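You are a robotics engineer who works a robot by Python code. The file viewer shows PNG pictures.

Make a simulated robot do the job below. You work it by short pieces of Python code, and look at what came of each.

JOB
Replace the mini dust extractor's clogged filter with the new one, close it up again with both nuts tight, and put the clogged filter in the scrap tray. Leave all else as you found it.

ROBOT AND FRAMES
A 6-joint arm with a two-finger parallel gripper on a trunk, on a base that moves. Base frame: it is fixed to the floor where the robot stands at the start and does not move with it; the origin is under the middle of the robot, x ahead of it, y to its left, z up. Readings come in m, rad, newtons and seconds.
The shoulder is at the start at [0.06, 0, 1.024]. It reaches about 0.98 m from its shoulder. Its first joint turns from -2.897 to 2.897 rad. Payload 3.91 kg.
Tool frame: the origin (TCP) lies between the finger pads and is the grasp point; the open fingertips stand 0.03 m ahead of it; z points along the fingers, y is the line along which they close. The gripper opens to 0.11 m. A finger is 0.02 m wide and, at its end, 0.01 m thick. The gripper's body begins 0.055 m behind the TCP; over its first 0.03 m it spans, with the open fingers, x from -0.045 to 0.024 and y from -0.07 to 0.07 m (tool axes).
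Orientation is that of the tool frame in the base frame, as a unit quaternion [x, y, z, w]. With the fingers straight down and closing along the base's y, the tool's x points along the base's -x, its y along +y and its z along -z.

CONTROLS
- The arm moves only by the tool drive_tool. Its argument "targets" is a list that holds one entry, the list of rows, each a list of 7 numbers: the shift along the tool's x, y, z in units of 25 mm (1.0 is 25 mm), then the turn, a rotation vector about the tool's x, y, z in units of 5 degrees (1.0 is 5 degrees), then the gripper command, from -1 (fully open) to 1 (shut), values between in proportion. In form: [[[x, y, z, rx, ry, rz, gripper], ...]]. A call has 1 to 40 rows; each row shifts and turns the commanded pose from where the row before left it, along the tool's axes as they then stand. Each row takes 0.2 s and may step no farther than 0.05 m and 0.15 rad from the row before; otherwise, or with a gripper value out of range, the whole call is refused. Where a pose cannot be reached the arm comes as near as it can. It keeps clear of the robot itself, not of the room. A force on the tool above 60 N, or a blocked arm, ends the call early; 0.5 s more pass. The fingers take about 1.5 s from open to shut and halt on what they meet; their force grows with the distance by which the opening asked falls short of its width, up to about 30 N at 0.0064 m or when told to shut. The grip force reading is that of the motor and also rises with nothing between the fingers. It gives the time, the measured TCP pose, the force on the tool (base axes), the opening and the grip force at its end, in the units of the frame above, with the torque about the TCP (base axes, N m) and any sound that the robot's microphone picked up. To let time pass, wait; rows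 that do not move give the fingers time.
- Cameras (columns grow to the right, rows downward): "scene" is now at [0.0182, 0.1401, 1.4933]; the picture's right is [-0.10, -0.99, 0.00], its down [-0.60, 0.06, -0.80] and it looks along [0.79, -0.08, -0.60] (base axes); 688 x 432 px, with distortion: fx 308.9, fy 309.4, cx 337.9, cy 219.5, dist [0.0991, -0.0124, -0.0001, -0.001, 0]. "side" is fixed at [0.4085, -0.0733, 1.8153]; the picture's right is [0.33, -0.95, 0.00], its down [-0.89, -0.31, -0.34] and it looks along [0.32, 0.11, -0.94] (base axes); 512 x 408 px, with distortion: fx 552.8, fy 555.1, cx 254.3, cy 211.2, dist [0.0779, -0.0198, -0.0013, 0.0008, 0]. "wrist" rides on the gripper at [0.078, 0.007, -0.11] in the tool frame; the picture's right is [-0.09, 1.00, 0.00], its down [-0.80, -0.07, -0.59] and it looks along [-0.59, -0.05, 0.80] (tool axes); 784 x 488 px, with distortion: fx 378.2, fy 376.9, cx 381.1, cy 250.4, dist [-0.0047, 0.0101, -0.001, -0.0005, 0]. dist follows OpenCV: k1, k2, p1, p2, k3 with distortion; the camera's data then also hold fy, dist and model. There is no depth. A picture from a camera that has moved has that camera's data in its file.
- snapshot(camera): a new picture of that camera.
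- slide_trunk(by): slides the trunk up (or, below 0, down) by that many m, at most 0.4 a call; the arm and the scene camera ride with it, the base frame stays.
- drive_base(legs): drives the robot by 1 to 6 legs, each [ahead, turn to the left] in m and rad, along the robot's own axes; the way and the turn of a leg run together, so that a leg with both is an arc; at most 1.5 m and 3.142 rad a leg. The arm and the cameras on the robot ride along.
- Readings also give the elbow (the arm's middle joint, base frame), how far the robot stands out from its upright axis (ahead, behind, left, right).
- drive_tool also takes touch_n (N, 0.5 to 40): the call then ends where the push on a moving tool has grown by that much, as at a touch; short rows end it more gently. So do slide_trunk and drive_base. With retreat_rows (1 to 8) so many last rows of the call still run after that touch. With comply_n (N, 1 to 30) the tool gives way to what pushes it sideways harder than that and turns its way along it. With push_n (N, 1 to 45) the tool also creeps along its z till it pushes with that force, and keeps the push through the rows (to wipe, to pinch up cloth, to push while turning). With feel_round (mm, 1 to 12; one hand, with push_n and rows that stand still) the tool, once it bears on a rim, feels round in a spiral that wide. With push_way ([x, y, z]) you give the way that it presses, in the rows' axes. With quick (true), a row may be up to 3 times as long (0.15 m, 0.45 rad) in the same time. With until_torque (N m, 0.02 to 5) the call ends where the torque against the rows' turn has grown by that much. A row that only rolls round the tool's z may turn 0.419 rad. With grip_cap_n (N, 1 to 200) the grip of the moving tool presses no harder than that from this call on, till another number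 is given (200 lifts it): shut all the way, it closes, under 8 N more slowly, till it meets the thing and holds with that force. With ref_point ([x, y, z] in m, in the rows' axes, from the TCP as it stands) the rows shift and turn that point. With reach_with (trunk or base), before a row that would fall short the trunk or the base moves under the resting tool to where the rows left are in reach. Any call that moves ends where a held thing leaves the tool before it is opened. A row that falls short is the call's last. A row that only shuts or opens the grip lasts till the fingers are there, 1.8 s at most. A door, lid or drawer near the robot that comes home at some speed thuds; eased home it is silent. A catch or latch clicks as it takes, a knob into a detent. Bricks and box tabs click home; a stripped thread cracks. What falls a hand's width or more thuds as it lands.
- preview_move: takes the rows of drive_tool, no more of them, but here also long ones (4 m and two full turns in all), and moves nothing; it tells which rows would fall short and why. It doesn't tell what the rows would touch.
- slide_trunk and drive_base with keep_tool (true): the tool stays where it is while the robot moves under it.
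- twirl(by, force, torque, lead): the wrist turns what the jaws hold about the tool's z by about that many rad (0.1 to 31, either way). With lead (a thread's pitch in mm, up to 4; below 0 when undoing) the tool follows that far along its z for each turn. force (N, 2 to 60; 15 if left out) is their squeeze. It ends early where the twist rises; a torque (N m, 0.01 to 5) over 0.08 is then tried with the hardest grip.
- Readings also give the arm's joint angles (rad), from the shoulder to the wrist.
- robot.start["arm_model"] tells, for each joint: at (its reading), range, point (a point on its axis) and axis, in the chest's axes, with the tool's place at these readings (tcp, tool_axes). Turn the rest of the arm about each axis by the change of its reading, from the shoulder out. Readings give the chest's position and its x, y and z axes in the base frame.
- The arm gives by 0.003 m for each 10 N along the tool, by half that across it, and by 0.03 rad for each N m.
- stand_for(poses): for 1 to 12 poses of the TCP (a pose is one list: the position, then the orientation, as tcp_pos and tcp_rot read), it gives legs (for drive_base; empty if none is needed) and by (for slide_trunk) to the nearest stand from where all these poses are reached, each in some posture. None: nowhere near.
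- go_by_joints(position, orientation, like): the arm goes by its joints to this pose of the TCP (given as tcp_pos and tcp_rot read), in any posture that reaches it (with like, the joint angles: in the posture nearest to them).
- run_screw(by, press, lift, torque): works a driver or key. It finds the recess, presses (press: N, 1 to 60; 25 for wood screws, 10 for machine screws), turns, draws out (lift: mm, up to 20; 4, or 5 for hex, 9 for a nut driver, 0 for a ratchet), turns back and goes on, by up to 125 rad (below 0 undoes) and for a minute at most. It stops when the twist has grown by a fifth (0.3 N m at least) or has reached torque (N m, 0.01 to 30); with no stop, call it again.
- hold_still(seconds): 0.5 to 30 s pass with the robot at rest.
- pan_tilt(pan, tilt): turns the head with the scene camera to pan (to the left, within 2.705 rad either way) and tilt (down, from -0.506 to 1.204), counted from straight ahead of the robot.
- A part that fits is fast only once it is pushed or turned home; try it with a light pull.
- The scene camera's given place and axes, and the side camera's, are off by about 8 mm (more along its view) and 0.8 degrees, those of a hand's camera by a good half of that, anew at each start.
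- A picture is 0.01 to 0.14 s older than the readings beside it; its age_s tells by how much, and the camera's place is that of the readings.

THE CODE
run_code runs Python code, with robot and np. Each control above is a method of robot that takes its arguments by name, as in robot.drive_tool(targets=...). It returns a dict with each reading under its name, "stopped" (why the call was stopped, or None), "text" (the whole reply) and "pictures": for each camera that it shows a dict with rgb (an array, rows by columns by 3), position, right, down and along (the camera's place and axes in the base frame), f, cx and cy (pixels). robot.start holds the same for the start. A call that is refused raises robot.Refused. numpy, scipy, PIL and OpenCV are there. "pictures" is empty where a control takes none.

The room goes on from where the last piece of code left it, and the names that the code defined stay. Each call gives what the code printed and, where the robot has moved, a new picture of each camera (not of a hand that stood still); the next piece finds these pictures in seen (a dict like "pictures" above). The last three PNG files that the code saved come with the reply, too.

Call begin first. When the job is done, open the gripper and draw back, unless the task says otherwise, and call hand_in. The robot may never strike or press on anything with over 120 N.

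Request:
begin()

```text
The code runs in /workdir/runs/start0.
t: 0.0
tcp_pos: [0.2847, -0.2314, 0.9818]
tcp_rot: [0.0, 1.0, 0.0, -0.001]
wrist_force: [0.5, 1.1, 0.1]
moment: [0.02, 0.01, -0.01]
opening: 0.1103
grasp_force: 0.1
joint angles: [0.799, -0.003, 0.0, 2.37, 0.0, 0.775, -0.799]
elbow: [0.0842, -0.025, 1.4218]
trunk travel left (down, up): [-0.449, 0.161]
robot x, y, heading: [-0.0029, -0.0036, 0.001]
stands out: [0.344, 0.26, 0.263, 0.301]
chest position: [-0.0008, 0.0001, 1.0241]
chest axes: [[1.0, 0.0, 0.0], [0.0, 1.0, 0.0], [0.0, 0.0, 1.0]]
head pan, tilt: [-0.105, 0.648]
at 0 s; pictures: scene, wrist, side
```

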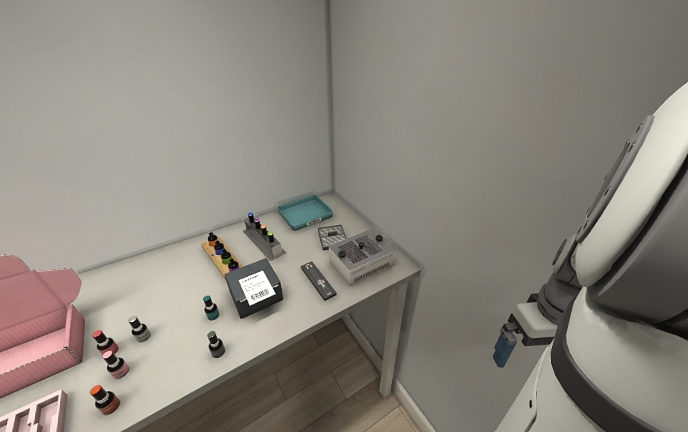

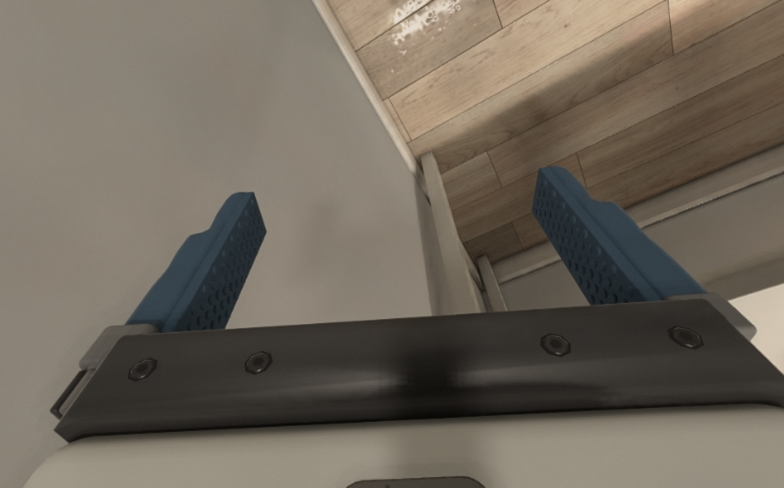

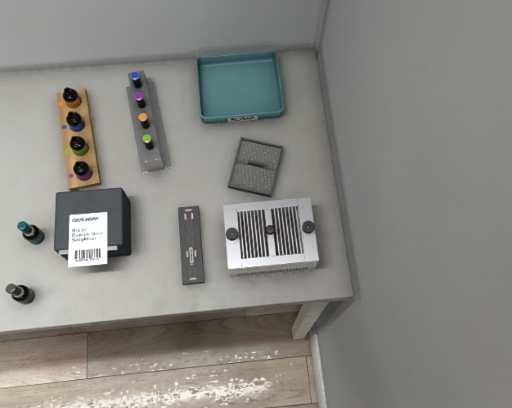

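```python
import cv2
from PIL import Image
print(robot.start.keys())
for k,v in robot.start.items():
    if k not in('pictures',): print(k, v)
P=robot.start['pictures']
for k,v in P.items():
    print(k,{a:b for a,b in v.items() if a!='rgb'})
def crop(img,box,s,name):
    im=Image.fromarray(np.asarray(img).astype(np.uint8)).crop(box)
    im=im.resize((int(im.width*s),int(im.height*s)),Image.LANCZOS); im.save(name)
crop(P['side']['rgb'],(160,30,380,320),4,'a.png')
crop(P['scene']['rgb'],(250,170,440,320),5,'b.png')
```

```text
dict_keys(['stopped', 'text', 't', 'tcp_pos', 'tcp_rot', 'wrist_force', 'moment', 'opening', 'grasp_force', 'joint angles', 'elbow', 'trunk travel left (down, up)', 'robot x, y, heading', 'stands out', 'chest position', 'chest axes', 'head pan, tilt', 'pictures', 'arm_model'])
stopped None
text t: 0.0
tcp_pos: [0.2847, -0.2314, 0.9818]
tcp_rot: [0.0, 1.0, 0.0, -0.001]
wrist_force: [0.5, 1.1, 0.1]
moment: [0.02, 0.01, -0.01]
opening: 0.1103
grasp_force: 0.1
joint angles: [0.799, -0.003, 0.0, 2.37, 0.0, 0.775, -0.799]
elbow: [0.0842, -0.025, 1.4218]
trunk travel left (down, up): [-0.449, 0.161]
robot x, y, heading: [-0.0029, -0.0036, 0.001]
stands out: [0.344, 0.26, 0.263, 0.301]
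chest position: [-0.0008, 0.0001, 1.0241]
chest axes: [[1.0, 0.0, 0.0], [0.0, 1.0, 0.0], [0.0, 0.0, 1.0]]
head pan, tilt: [-0.105, 0.648]
t 0.0
tcp_pos [0.2847, -0.2314, 0.9818]
tcp_rot [0.0, 1.0, 0.0, -0.001]
wrist_force [0.5, 1.1, 0.1]
moment [0.02, 0.01, -0.01]
opening 0.1103
grasp_force 0.1
joint angles [0.799, -0.003, 0.0, 2.37, 0.0, 0.775, -0.799]
elbow [0.0842, -0.025, 1.4218]
trunk travel left (down, up) [-0.449, 0.161]
robot x, y, heading [-0.0029, -0.0036, 0.001]
stands out [0.344, 0.26, 0.263, 0.301]
chest position [-0.0008, 0.0001, 1.0241]
chest axes [[1.0, 0.0, 0.0], [0.0, 1.0, 0.0], [0.0, 0.0, 1.0]]
head pan, tilt [-0.105, 0.648]
arm_model {'at': [0.79988, -0.00436, 0.0, 2.37051, -0.00017, 0.77545, -0.80006], 'range': [[-2.86234, 2.86234], [-1.46608, 2.05949], [0.0, 0.0], [0.03491, 2.56563], [-2.86234, 2.86234], [-2.00713, 2.00713], [-3.00197, 3.00197]], 'point': [[0.06, 0.0, -0.1598], [0.06, 0.0, 0.0002], [0.0596, 0.0004, 0.1202], [0.0851, -0.0259, 0.4003], [0.1617, -0.1047, 0.3422], [0.2844, -0.231, 0.1625], [0.2844, -0.231, 0.0925]], 'axis': [[0.0, 0.0, -1.0], [0.7173, 0.6967, 0.0], [0.0, 0.0, 0.0], [0.7173, 0.6967, 0.0], [0.4877, -0.5021, -0.7142], [0.7173, 0.6968, 0.0], [0.0, 0.0, -1.0]], 'slides': [False, False, False, False, False, False, False], 'tcp': [0.2844, -0.231, -0.0425], 'tool_axes': [[-1.0, -0.0001, 0.0], [-0.0001, 1.0, 0.0], [0.0, 0.0, -1.0]]}
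scene {'position': array([0.0182, 0.1401, 1.4933]), 'right': array([-0.1043, -0.9945,  0.    ]), 'down': array([-0.6001,  0.0629, -0.7974]), 'along': array([ 0.7931, -0.0832, -0.6034]), 'f': 308.9, 'cx': 337.9, 'cy': 219.5, 'fy': 309.4, 'dist': array([ 0.0991, -0.0124, -0.0001, -0.001 ,  0.    ]), 'model': 'radial', 'age_s': 0.07}
wrist {'position': array([ 0.2051, -0.2244,  1.0899]), 'right': array([ 8.820e-02,  9.961e-01, -2.000e-04]), 'down': array([ 0.8009, -0.0708,  0.5945]), 'along': array([ 0.5922, -0.0527, -0.804 ]), 'f': 378.2, 'cx': 381.1, 'cy': 250.4, 'fy': 376.9, 'dist': array([-0.0047,  0.0101, -0.001 , -0.0005,  0.    ]), 'model': 'radial', 'age_s': 0.07}
side {'position': array([ 0.4085, -0.0733,  1.8153]), 'right': array([ 0.3259, -0.9454,  0.    ]), 'down': array([-0.8902, -0.3068, -0.3369]), 'along': array([ 0.3185,  0.1098, -0.9415]), 'f': 552.8, 'cx': 254.3, 'cy': 211.2, 'fy': 555.1, 'dist': array([ 0.0779, -0.0198, -0.0013,  0.0008,  0.    ]), 'model': 'radial', 'age_s': 0.066}
at 0 s; pictures: a.png, b.png
```

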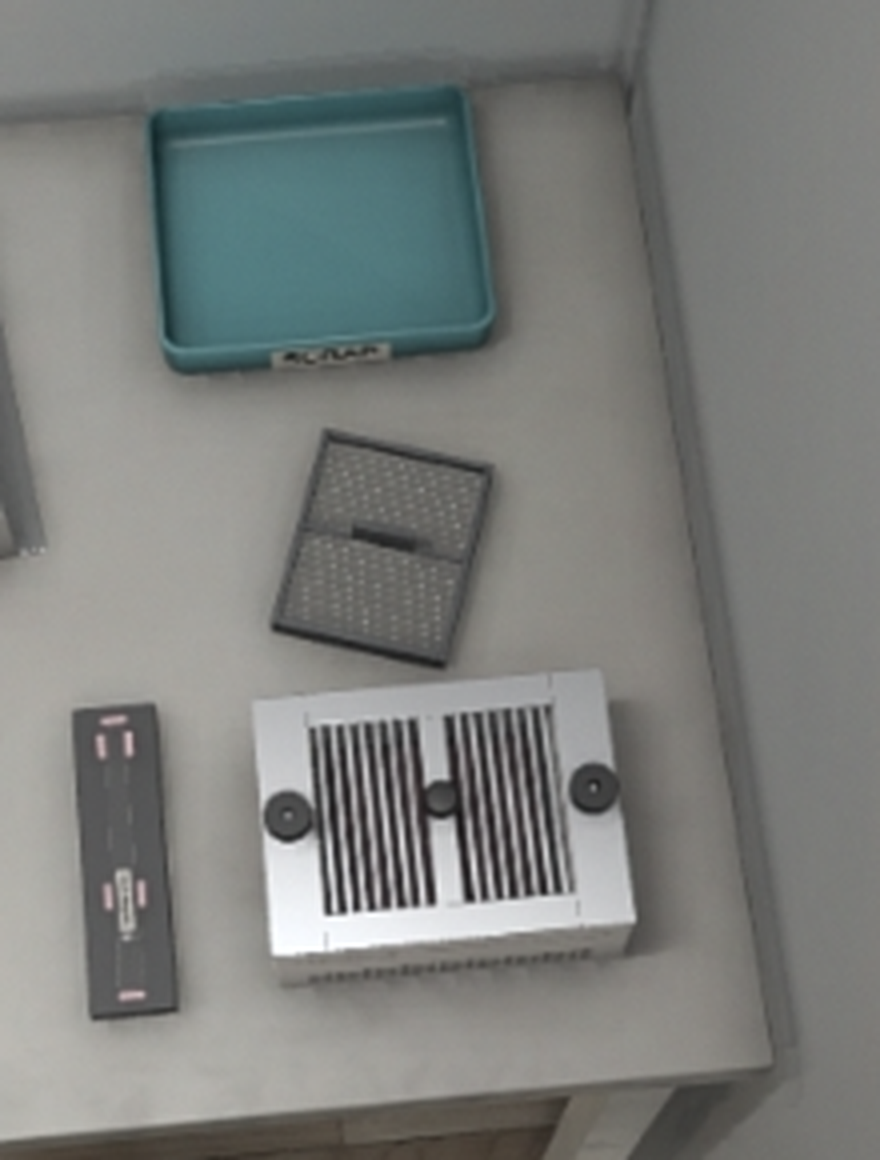

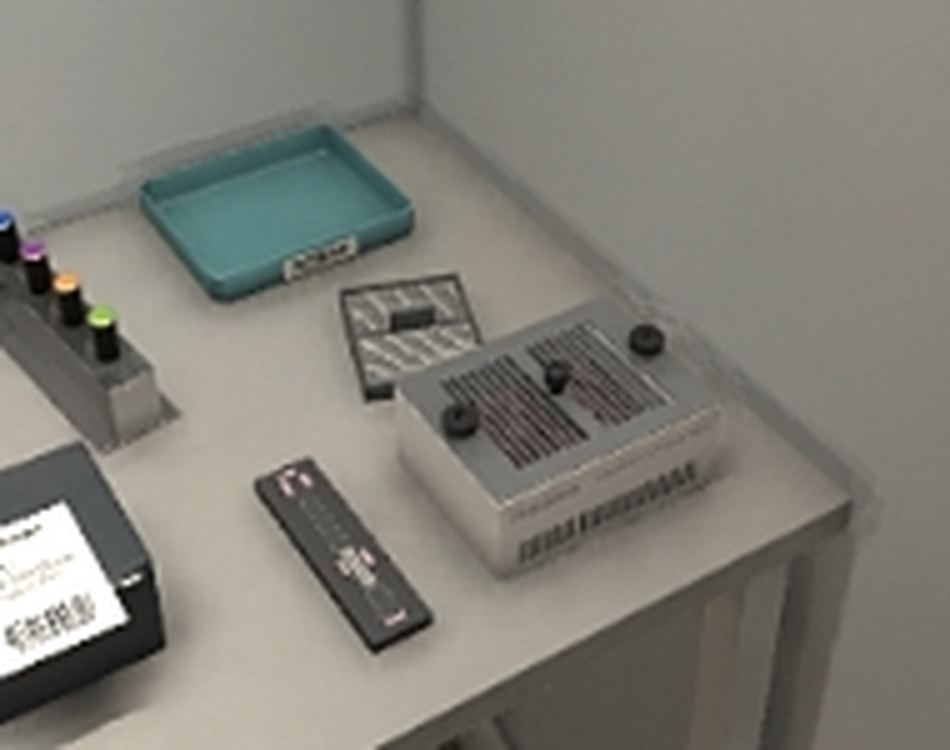

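```python
from scipy.spatial.transform import Rotation as R
np.set_printoptions(precision=4,suppress=True,linewidth=160)
def K(c): return np.array([[c['f'],0,c['cx']],[0,c.get('fy',c['f']),c['cy']],[0,0,1.]])
def camR(c):
    M=np.array([c['right'],c['down'],c['along']],float).T
    u,s,vt=np.linalg.svd(M); return u@vt
def ray(c,uv):
    p=cv2.undistortPoints(np.array([[uv]],float),K(c),np.array(c['dist'],float))[0,0]
    d=camR(c)@np.array([p[0],p[1],1.]); return np.array(c['position'],float),d/np.linalg.norm(d)
def onz(c,uv,z):
    o,d=ray(c,uv); return o+d*(z-o[2])/d[2]
def tri(obs):
    A=np.zeros((3,3));b=np.zeros(3);rs=[]
    for c,uv in obs:
        o,d=ray(c,uv);M=np.eye(3)-np.outer(d,d);A+=M;b+=M@o;rs.append((o,M))
    p=np.linalg.solve(A,b); return p,[round(float(np.linalg.norm(M@(p-o))),4) for o,M in rs]
def proj(c,p):
    p=np.atleast_2d(np.array(p,float)); q=(p-np.array(c['position']))@camR(c)
    uv,_=cv2.projectPoints(q,np.zeros(3),np.zeros(3),K(c),np.array(c['dist'],float)); return uv[:,0]
S0=P['side'];C0=P['scene']
sa=lambda x,y:(160+x/4-.5,30+y/4-.5)
sb=lambda x,y:(250+x/5-.5,170+y/5-.5)
for n,a,b in [('nutL',(288,815),(460,415)),('nutR',(593,787),(647,337)),('knob',(441,797),(557,372)),
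 ('cov FL',(273,955),(502,501)),('cov FR',(636,920),(724,402)),('cov BL',(252,702),(395,381)),('cov BR',(600,670),(601,296)),
 ('table corner',(773,1066),(851,498)),('table back',(622,78),(418,105)),('filt BL',(327,430),(340,290)),('filt BR',(493,466),(457,274)),('tab',(385,535),(412,313)),
 ('tray FL',(168,350),(218,285)),('tray FR',(492,320),(413,207)),('tray BL',(150,113),(140,187)),('tray BR',(465,88),(325,125)),
 ('bar FL',(91,1015),(375,648)),('bar BR',(156,704),(308,457))]:
    print(n,*tri([(S0,sa(*a)),(C0,sb(*b))]))
```

```text
nutL [0.6745 0.0611 0.8729] [0.0004, 0.0004]
nutR [ 0.7318 -0.0628  0.8727] [0.0005, 0.0005]
knob [ 0.7043 -0.0009  0.8742] [0.0005, 0.0005]
cov FL [0.614  0.0457 0.8636] [0.0017, 0.0017]
cov FR [ 0.6829 -0.0995  0.8602] [0.0001, 0.0001]
cov BL [0.7238 0.0963 0.859 ] [0.0014, 0.0014]
cov BR [ 0.7932 -0.0477  0.8568] [0.0017, 0.0017]
table corner [ 0.6558 -0.1793  0.7982] [0.0012, 0.0012]
table back [1.1523 0.0426 0.7889] [0.0007, 0.0007]
filt BL [0.8973 0.123  0.7944] [0.0008, 0.0008]
filt BR [0.9053 0.0363 0.7956] [0.0003, 0.0003]
tab [0.8444 0.0741 0.8115] [0.0002, 0.0002]
tray FL [0.9116 0.2131 0.7966] [0.0035, 0.0035]
tray FR [0.9797 0.0618 0.8049] [0.0002, 0.0002]
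tray BL [1.0427 0.274  0.7961] [0.0023, 0.0023]
tray BR [1.1139 0.122  0.7973] [0.0014, 0.0014]
bar FL [0.5729 0.1223 0.8004] [0.0034, 0.0034]
bar BR [0.7285 0.1521 0.7955] [0.0011, 0.0011]
at 0 s; pictures: none, as the robot has not moved
```

```python
def save(img,name): Image.fromarray(np.asarray(img).astype(np.uint8)).save(name)
r=robot.pan_tilt(pan=0.0,tilt=1.2); print(r['text'])
a=robot.snapshot(camera='scene')['pictures']['scene']; crop(a['rgb'],(0,0,688,432),1.5,'a.png'); SC1=a
r=robot.pan_tilt(pan=-0.9,tilt=0.9)
a=robot.snapshot(camera='scene')['pictures']['scene']; crop(a['rgb'],(0,0,688,432),1.5,'b.png'); SC2=a
r=robot.pan_tilt(pan=1.0,tilt=0.9)
a=robot.snapshot(camera='scene')['pictures']['scene']; crop(a['rgb'],(0,0,688,432),1.5,'c.png'); SC3=a
r=robot.pan_tilt(pan=0.0,tilt=0.7)
```

```text
t: 1.4
tcp_pos: [0.2847, -0.2314, 0.9818]
tcp_rot: [0.0, 1.0, 0.0, -0.001]
wrist_force: [0.4, -1.3, 0.2]
moment: [-0.01, -0.03, -0.01]
opening: 0.1103
grasp_force: 0.0
joint angles: [0.799, -0.003, 0.0, 2.37, 0.0, 0.775, -0.799]
elbow: [0.0842, -0.025, 1.4218]
trunk travel left (down, up): [-0.449, 0.161]
robot x, y, heading: [-0.0029, -0.0036, 0.001]
stands out: [0.344, 0.26, 0.263, 0.301]
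chest position: [-0.0008, 0.0001, 1.0241]
chest axes: [[1.0, 0.0, 0.0], [0.0, 1.0, 0.0], [0.0, 0.0, 1.0]]
head pan, tilt: [0.0, 1.199]
at 7 s; pictures: scene, wrist, side, a.png, b.png, c.png
```

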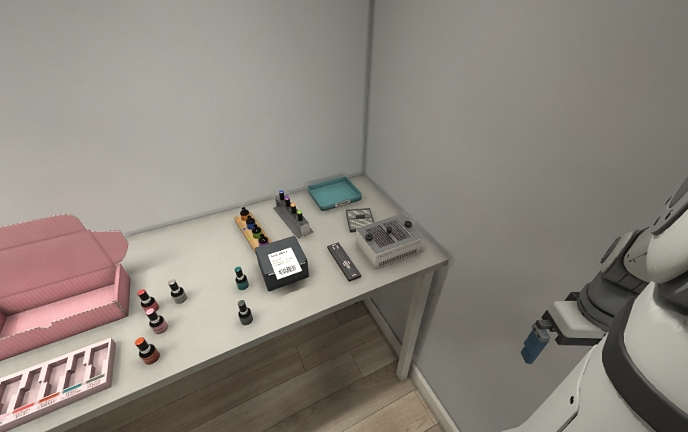

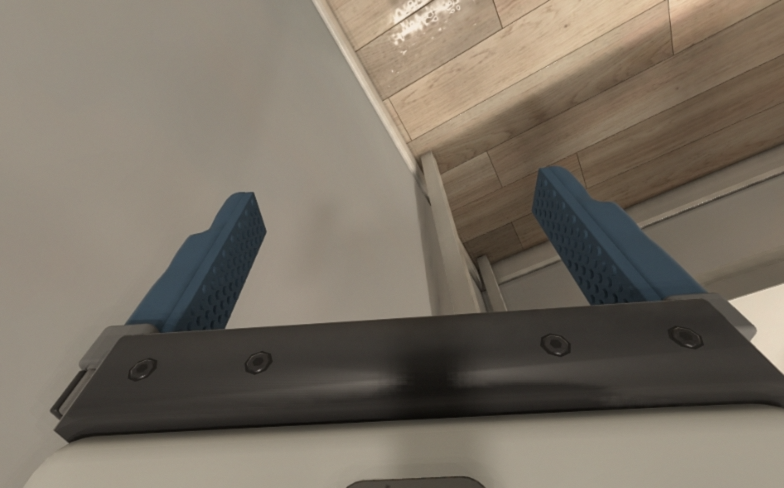

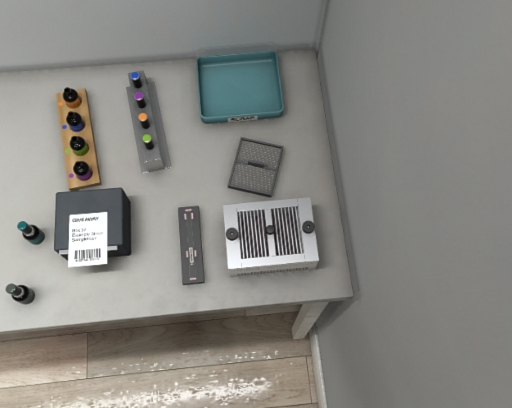

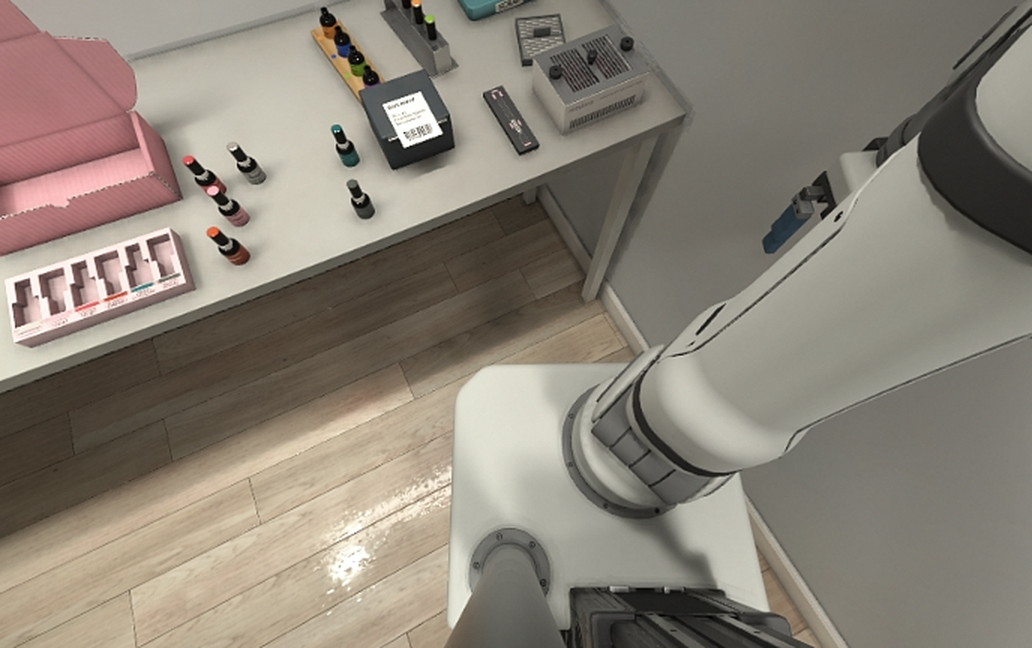

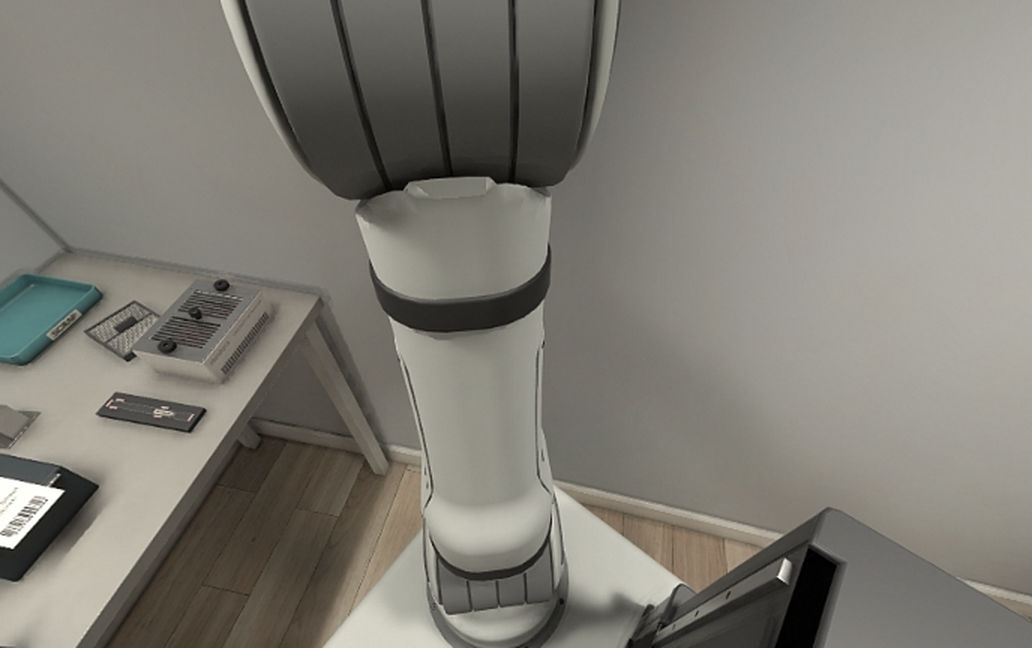

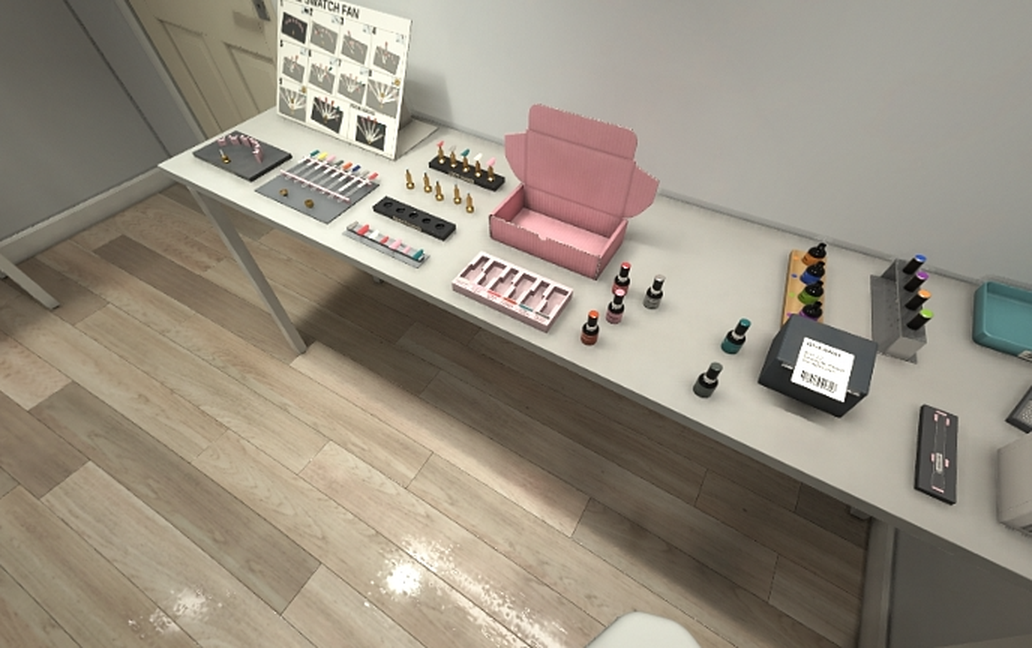

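```python
ST={'r':r,'g':-1.0}
def upd(r):
    if 'tcp_pos' in r: ST['r']=r
    return r
def pose():
    r=ST['r']; return np.array(r['tcp_pos'],float),R.from_quat(r['tcp_rot'])
def brief(r):
    print('t',r['t'],'pos',r['tcp_pos'],'rot',r['tcp_rot'],'F',r['wrist_force'],'M',r['moment'],'open',r['opening'],'gf',r['grasp_force'],'stopped',r['stopped'])
    ex=[l for l in r['text'].split('\n') if not any(l.startswith(k) for k in('t:','tcp_pos','tcp_rot','wrist_force','moment','opening','grasp_force','joint angles','elbow','trunk travel','robot x','stands out','chest','head pan'))]
    if ex: print('   ',ex)
def down(yaw_deg,lean=0):
    # yaw: direction (deg) in which the tool's -x points; lean>0 tips fingers toward that direction
    return R.from_euler('z',yaw_deg,degrees=True)*R.from_euler('y',-lean,degrees=True)*R.from_quat([0,1,0,0])
def rows_to(p1,R1,g,step=0.03,astep=0.12,p0=None,R0=None):
    if p0 is None: p0,R0=pose()
    p1=np.array(p1,float); rv=(R0.inv()*R1).as_rotvec()
    n=max(1,int(np.ceil(max(np.linalg.norm(p1-p0)/step,np.linalg.norm(rv)/astep))))
    rows=[]
    for i in range(n):
        Ri=R0*R.from_rotvec(rv*i/n)
        d=Ri.inv().apply((p1-p0)/n)/0.025
        rows.append([*map(float,d),*map(float,np.degrees(rv/n)/5),float(g)])
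    return rows
def move(p1,R1=None,g=None,step=0.03,astep=0.12,still=0,quiet=False,**kw):
    if R1 is None: R1=pose()[1]
    if g is None: g=ST['g']
    ST['g']=g
    rows=rows_to(p1,R1,g,step,astep)+[[0,0,0,0,0,0,float(g)]]*still
    for i in range(0,len(rows),40):
        r=upd(robot.drive_tool(targets=[rows[i:i+40]],**kw))
        if r['stopped']: break
    if not quiet or r['stopped']: brief(r)
    return r
def gval(w): return float(np.clip(1-2*w/0.11,-1,1))
def grip(g,n=1,**kw):
    ST['g']=g
    r=upd(robot.drive_tool(targets=[[[0,0,0,0,0,0,float(g)]]*n],**kw)); brief(r); return r
def snap(c): return robot.snapshot(camera=c)['pictures'][c]
r=move([0.36,-0.05,1.08],down(0))
print(r['text']); print(r['pictures'].keys())
```

```text
t 9.0 pos [0.3614, -0.05, 1.0786] rot [0.0, 1.0, -0.001, -0.002] F [-1.0, 0.8, -0.1] M [0.01, 0.0, 0.02] open 0.1103 gf 0.1 stopped None
    ["joints allow a turn about the tool's z of: [3.142, -2.793]"]
t: 9.0
tcp_pos: [0.3614, -0.05, 1.0786]
tcp_rot: [0.0, 1.0, -0.001, -0.002]
wrist_force: [-1.0, 0.8, -0.1]
moment: [0.01, 0.0, 0.02]
opening: 0.1103
grasp_force: 0.1
joint angles: [0.162, -0.194, 0.0, 2.257, -0.003, 1.08, -0.161]
elbow: [0.0216, 0.0042, 1.4236]
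joints allow a turn about the tool's z of: [3.142, -2.793]
trunk travel left (down, up): [-0.449, 0.161]
robot x, y, heading: [-0.0029, -0.0036, 0.001]
stands out: [0.408, 0.26, 0.263, 0.263]
chest position: [-0.0008, -0.0, 1.0241]
chest axes: [[1.0, 0.0, 0.0], [0.0, 1.0, 0.0001], [0.0, -0.0001, 1.0]]
head pan, tilt: [0.002, 0.7]
dict_keys([])
at 9 s; pictures: scene, wrist, side
```

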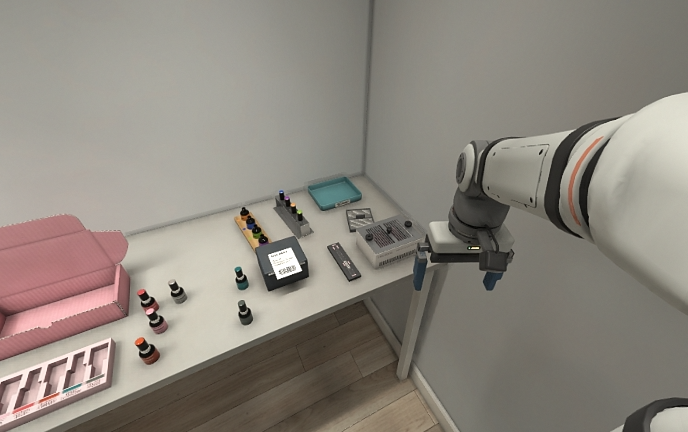

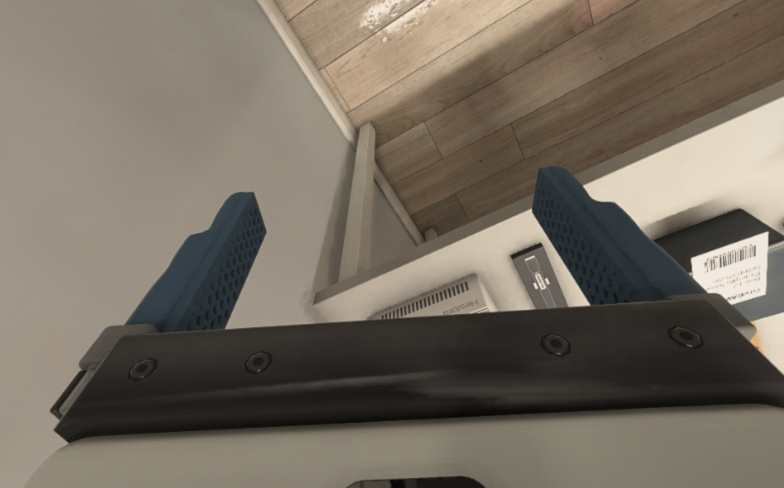

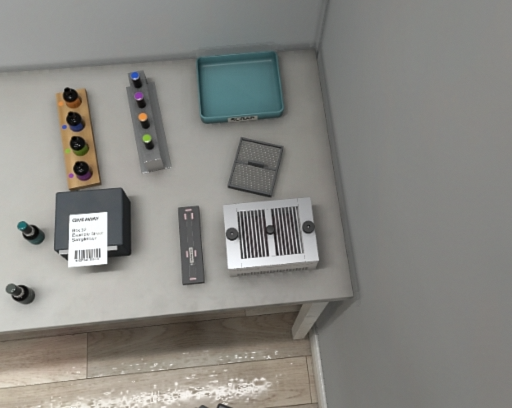

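```python
crop(seen['scene']['rgb'],(390,130,560,310),5,'a.png')
q=lambda y:list(down(y).as_quat())
ps=[[1.0,0.165,0.82,*q(24)],[1.0,0.165,0.92,*q(24)],[0.732,-0.063,0.89,*q(-66)],[0.675,0.061,0.89,*q(24)]]
print(robot.stand_for(poses=ps)['text'])
print(robot.stand_for(poses=ps[:1])['text'])
for c,uv in [(SC1,(482/1.5,365/1.5)),(SC1,(456/1.5,400/1.5))]:
    print(onz(c,uv,0.864))
```

```text
legs: [[0.0, 0.38], [0.4039, 0.0], [0.0, -0.38]]
by: -0.2
legs: [[0.0, 0.38], [0.4039, 0.0], [0.0, -0.38]]
by: -0.2
[0.1612 0.1825 0.864 ]
[0.1149 0.2147 0.864 ]
at 9 s; pictures: scene, wrist, side, a.png
```

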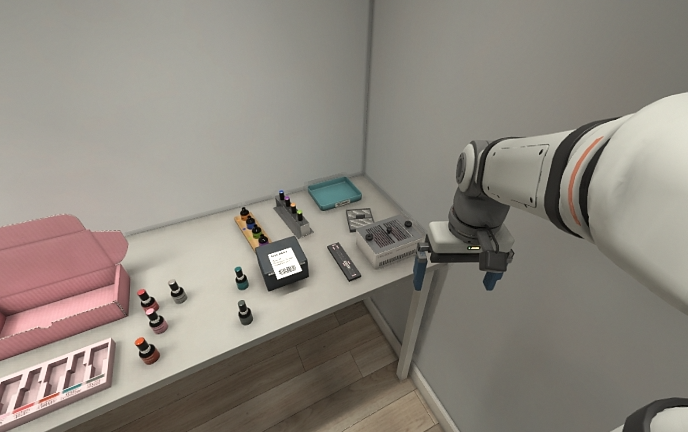

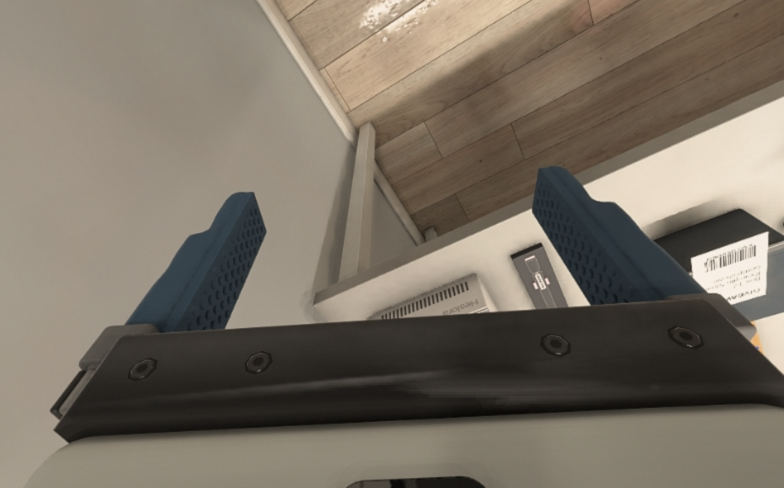

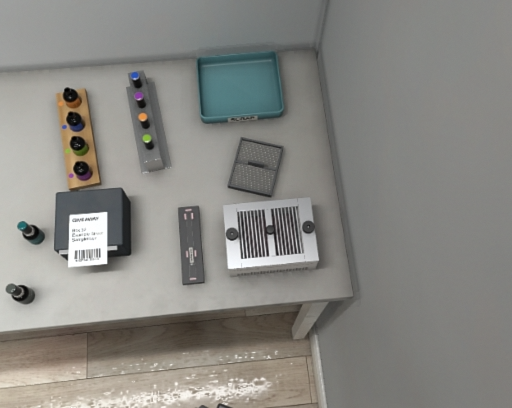

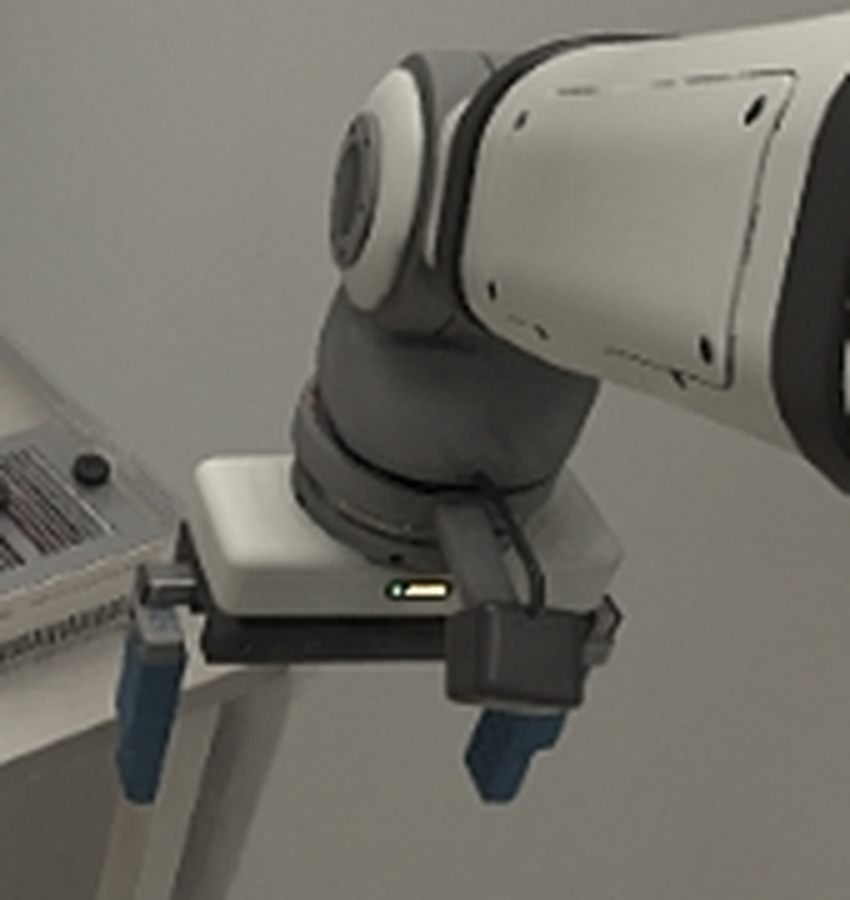

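```python
r=upd(robot.drive_base(legs=[[0,0.27],[0.24,0],[0,0.15]])); print(r['text'])
r=upd(robot.pan_tilt(pan=-0.55,tilt=0.9))
```

```text
t: 12.8
tcp_pos: [0.582, 0.1611, 1.0765]
tcp_rot: [-0.203, 0.979, -0.001, -0.001]
wrist_force: [-0.1, 0.4, -0.4]
moment: [-0.01, -0.03, 0.0]
opening: 0.1103
grasp_force: 0.1
joint angles: [0.164, -0.195, 0.0, 2.257, 0.0, 1.079, -0.164]
elbow: [0.2503, 0.0771, 1.4244]
trunk travel left (down, up): [-0.449, 0.161]
robot x, y, heading: [0.2352, 0.0655, 0.407]
stands out: [0.407, 0.26, 0.263, 0.263]
chest position: [0.2336, 0.0635, 1.024]
chest axes: [[0.9181, 0.3964, 0.0003], [-0.3964, 0.9181, -0.0001], [-0.0003, 0.0, 1.0]]
head pan, tilt: [0.002, 0.7]
at 14 s; pictures: scene, wrist, side
```

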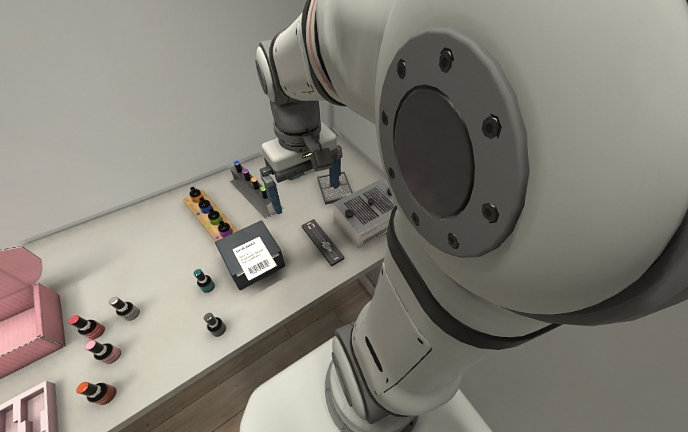

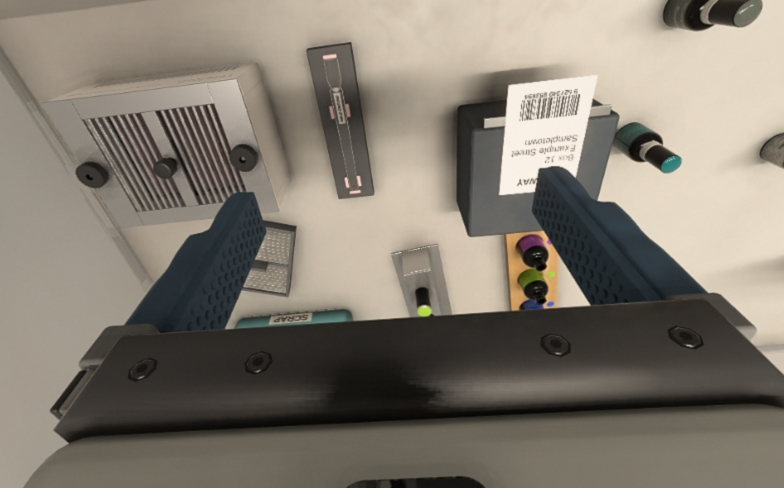

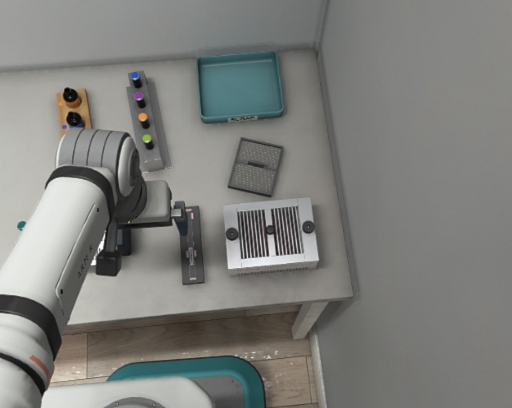

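```python
W={}
def wsnap(name):
    rr=robot.snapshot(camera='wrist'); c=rr['pictures']['wrist']
    if 'tcp_pos' in rr: upd(rr)
    c['tcp']=np.array(ST['r']['tcp_pos']); c['q']=np.array(ST['r']['tcp_rot']); W[name]=c; return c
W['w0']=seen['wrist']; W['w0']['tcp']=np.array(ST['r']['tcp_pos']); W['w0']['q']=np.array(ST['r']['tcp_rot'])
move([0.715,0.02,1.05],down(24))
move([0.72,0.012,0.95],down(24))
c=wsnap('w1'); print({a:b for a,b in c.items() if a!='rgb'})
crop(c['rgb'],(130,0,650,330),2.4,'a.png')
```

```text
t 16.1 pos [0.714, 0.0194, 1.051] rot [-0.207, 0.978, 0.002, 0.002] F [-0.7, -0.1, 0.1] M [0.03, 0.03, -0.02] open 0.1103 gf 0.1 stopped None
    ["joints allow a turn about the tool's z of: [3.491, -2.443]"]
t 17.4 pos [0.7213, 0.013, 0.9493] rot [-0.206, 0.978, -0.002, -0.001] F [-1.1, 0.5, -0.7] M [0.0, 0.0, -0.01] open 0.1103 gf 0.2 stopped None
    ["joints allow a turn about the tool's z of: [3.491, -2.443]"]
{'position': array([ 0.6467, -0.0146,  1.0583]), 'right': array([-0.3241,  0.946 , -0.0034]), 'down': array([0.7622, 0.2633, 0.5913]), 'along': array([ 0.5603,  0.1891, -0.8065]), 'f': 378.2, 'cx': 381.1, 'cy': 250.4, 'fy': 376.9, 'dist': array([-0.0047,  0.0101, -0.001 , -0.0005,  0.    ]), 'model': 'radial', 'age_s': 0.093, 'tcp': array([0.7213, 0.013 , 0.9493]), 'q': array([-0.206,  0.978, -0.002, -0.001])}
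at 17 s; pictures: scene, wrist, side, a.png
```

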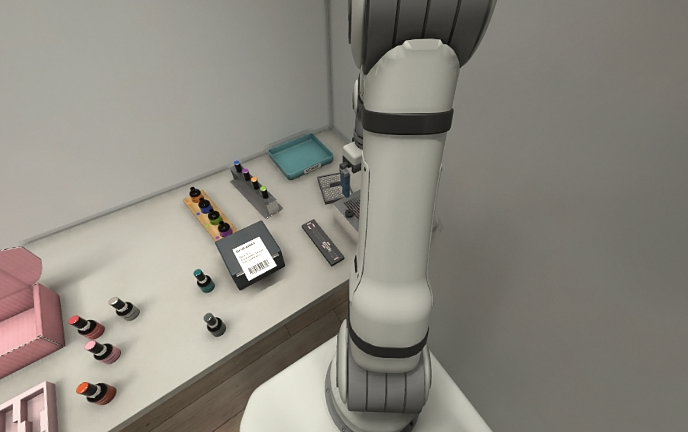

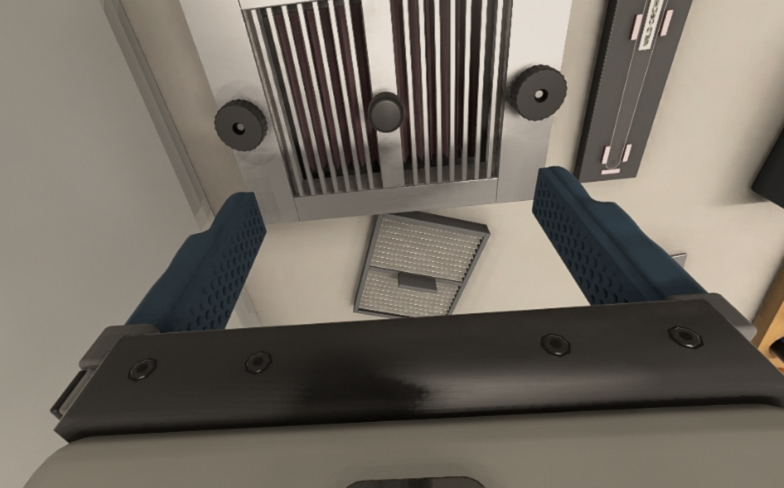

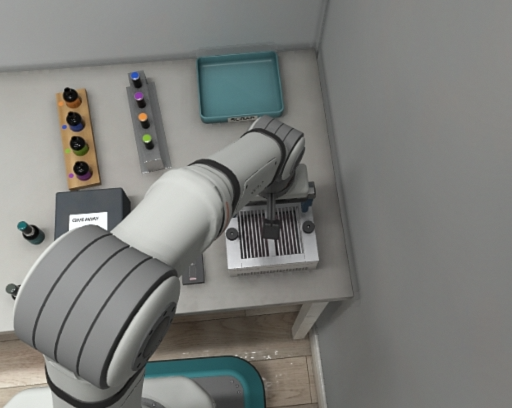

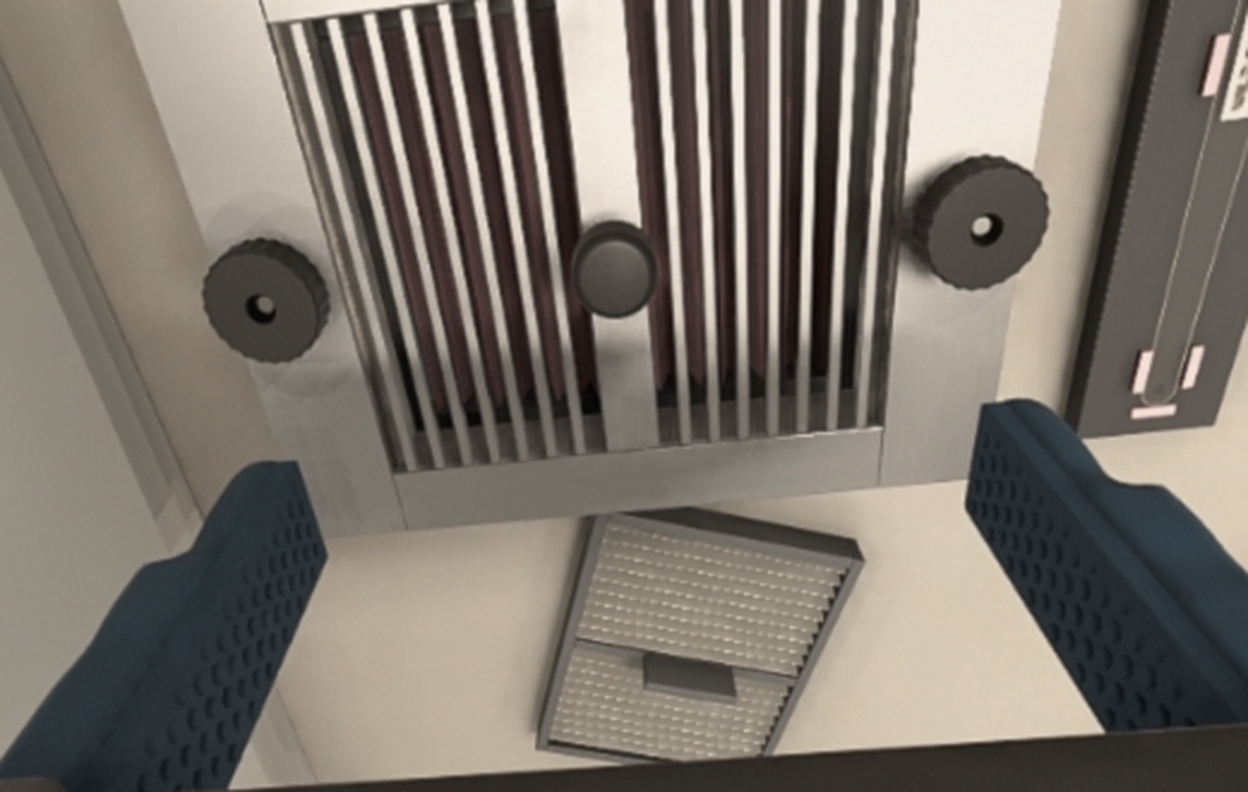

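```python
move([0.70,0.02,0.97],down(-20),quiet=True,still=1); wsnap('w2')
move([0.70,0.02,0.97],down(-66),quiet=True,still=1); wsnap('w3')
move([0.70,0.01,0.97],down(-110),quiet=True,still=1); wsnap('w4')
move([0.71,0.01,0.97],down(-156),quiet=True,still=1); wsnap('w5')
move([0.69,0.02,0.97],down(-66),quiet=True)
move([0.68,0.0,0.97],down(65),quiet=True,still=1); wsnap('w6')
move([0.68,0.0,0.97],down(24),quiet=False,still=1); wsnap('w7')
def mosaic(imgs,name,cols=2):
    imgs=[np.asarray(i).astype(np.uint8) for i in imgs]
    while len(imgs)%cols: imgs.append(np.zeros_like(imgs[0]))
    save(np.vstack([np.hstack(imgs[i:i+cols]) for i in range(0,len(imgs),cols)]),name)
mosaic([W[k]['rgb'][:330] for k in('w2','w3','w4','w5','w6','w7')],'a.png')
```

```text
t 33.6 pos [0.6792, 0.0, 0.9695] rot [-0.207, 0.978, -0.001, 0.0] F [-0.6, -0.5, 1.4] M [0.0, 0.01, 0.0] open 0.1103 gf 0.0 stopped None
    ["joints allow a turn about the tool's z of: [3.665, -2.269]"]
at 34 s; pictures: scene, wrist, side, a.png
```

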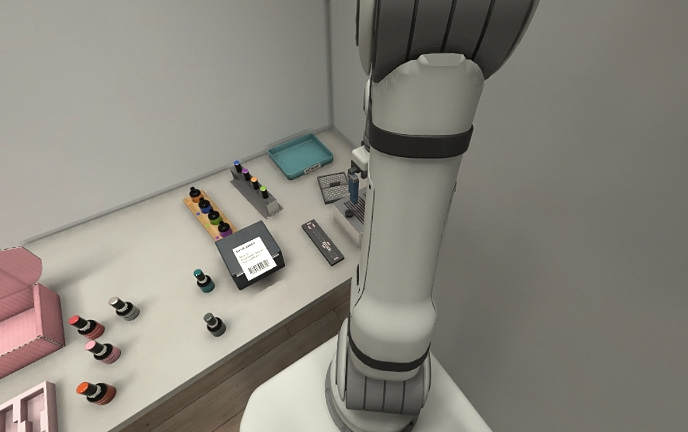

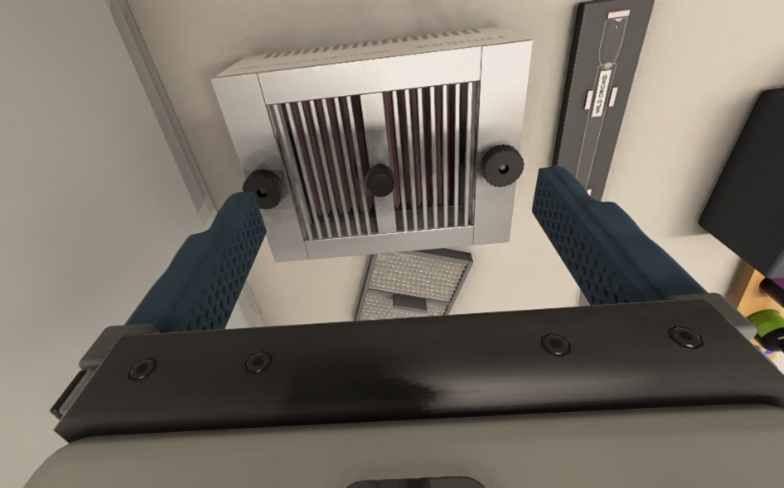

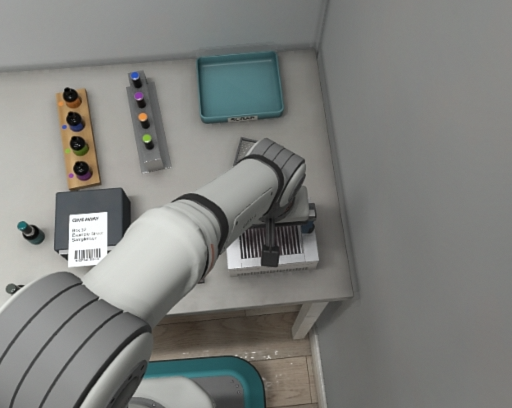

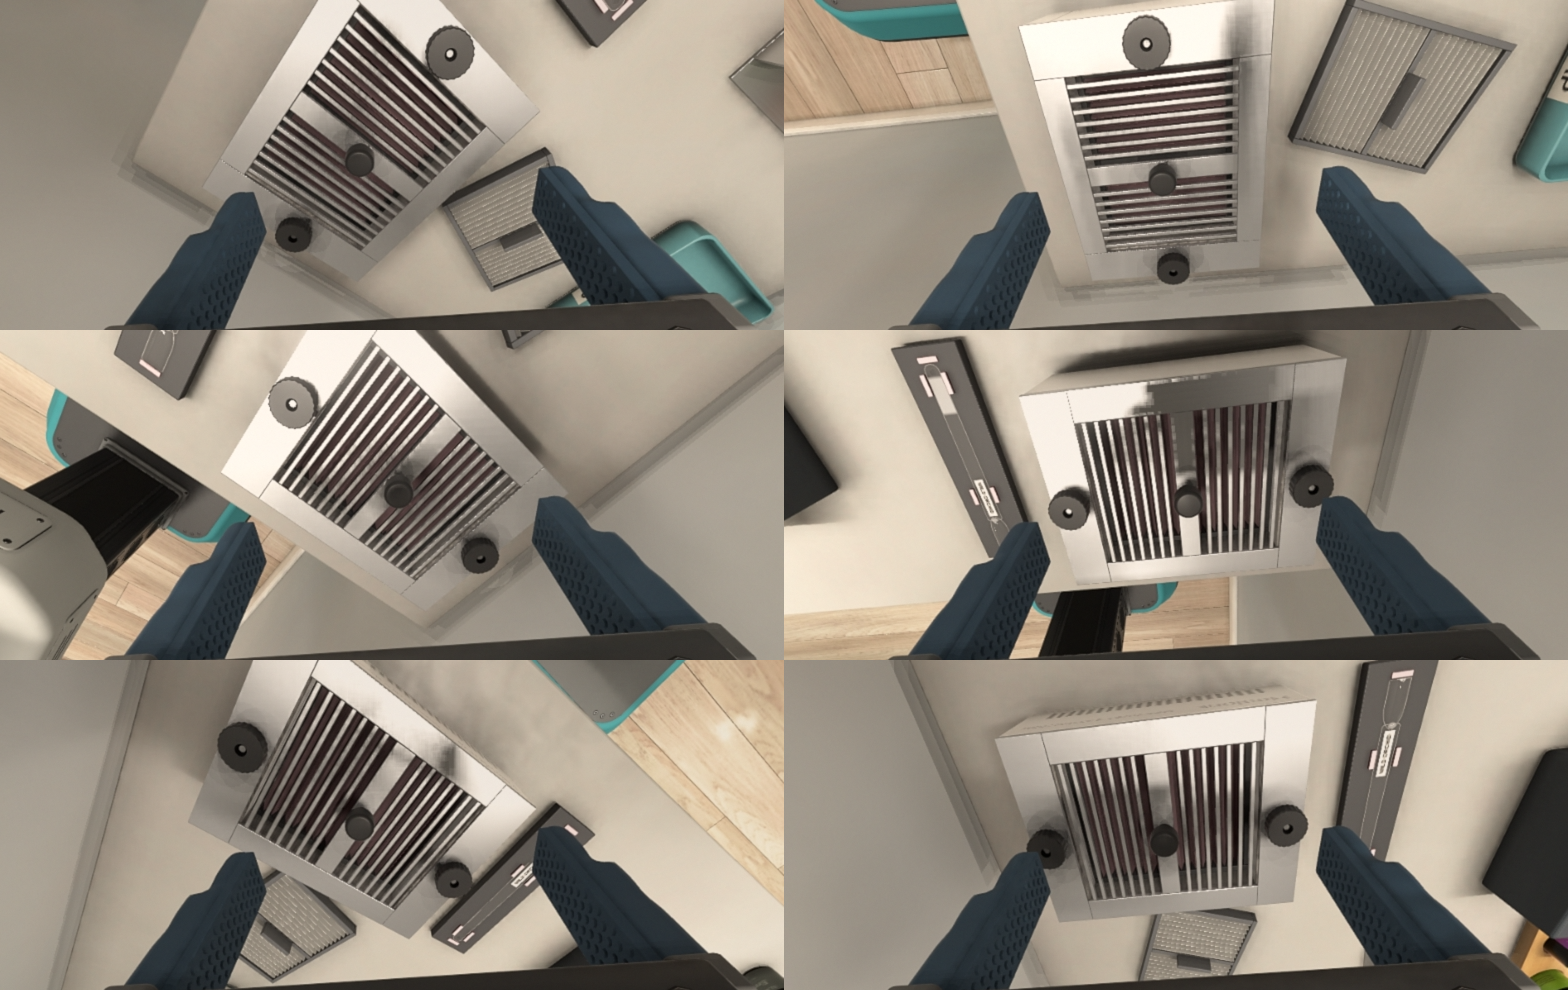

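```python
obs={'w1':{'nL':(541,95),'nR':(239,128),'kn':(386,114)},
'w2':{'nL':(450,54),'nR':(293,237),'kn':(359,162),'BL':(539,113),'FR':(203,187)},
'w3':{'nL':(363,44),'nR':(389,271),'kn':(378,182),'FL':(235,26),'FR':(306,283),'BR':(476,269)},
'w4':{'nL':(291,74),'nR':(481,227),'kn':(398,164),'FL':(221,142)},
'w5':{'nL':(284,183),'nR':(529,157),'kn':(404,175),'BL':(235,67),'BR':(562,28),'FL':(294,254)},
'w6':{'nL':(454,222),'nR':(241,89),'kn':(359,166),'BR':(189,161),'BL':(409,278),'FL':(536,150)},
'w7':{'nL':(503,168),'nR':(262,191),'kn':(380,182),'FR':(213,78),'FL':(532,41),'BL':(510,241),'BR':(275,261)}}
def tiles(items,name,h=20,s=5,cols=8):
    T=[]
    for lab,img,(x,y) in items:
        M=np.array([[s,0,(h-x)*s],[0,s,(h-y)*s]],float)
        t=cv2.warpAffine(np.asarray(img).astype(np.uint8),M,(2*h*s,2*h*s),flags=cv2.INTER_CUBIC)
        t=(255*(t/255.)**0.7).astype(np.uint8)
        c=h*s
        for d in[(1,0),(-1,0),(0,1),(0,-1)]:
            cv2.line(t,(c+d[0]*3,c+d[1]*3),(c+d[0]*9,c+d[1]*9),(255,0,0),1)
        cv2.putText(t,lab,(2,12),0,0.45,(0,255,0),1); T.append(t)
    mosaic(T,name,cols)
tiles([(k+' '+n,W[k]['rgb'],uv) for k in obs for n,uv in obs[k].items()],'a.png',h=12,s=8)
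```

```text
at 34 s; pictures: a.png
```

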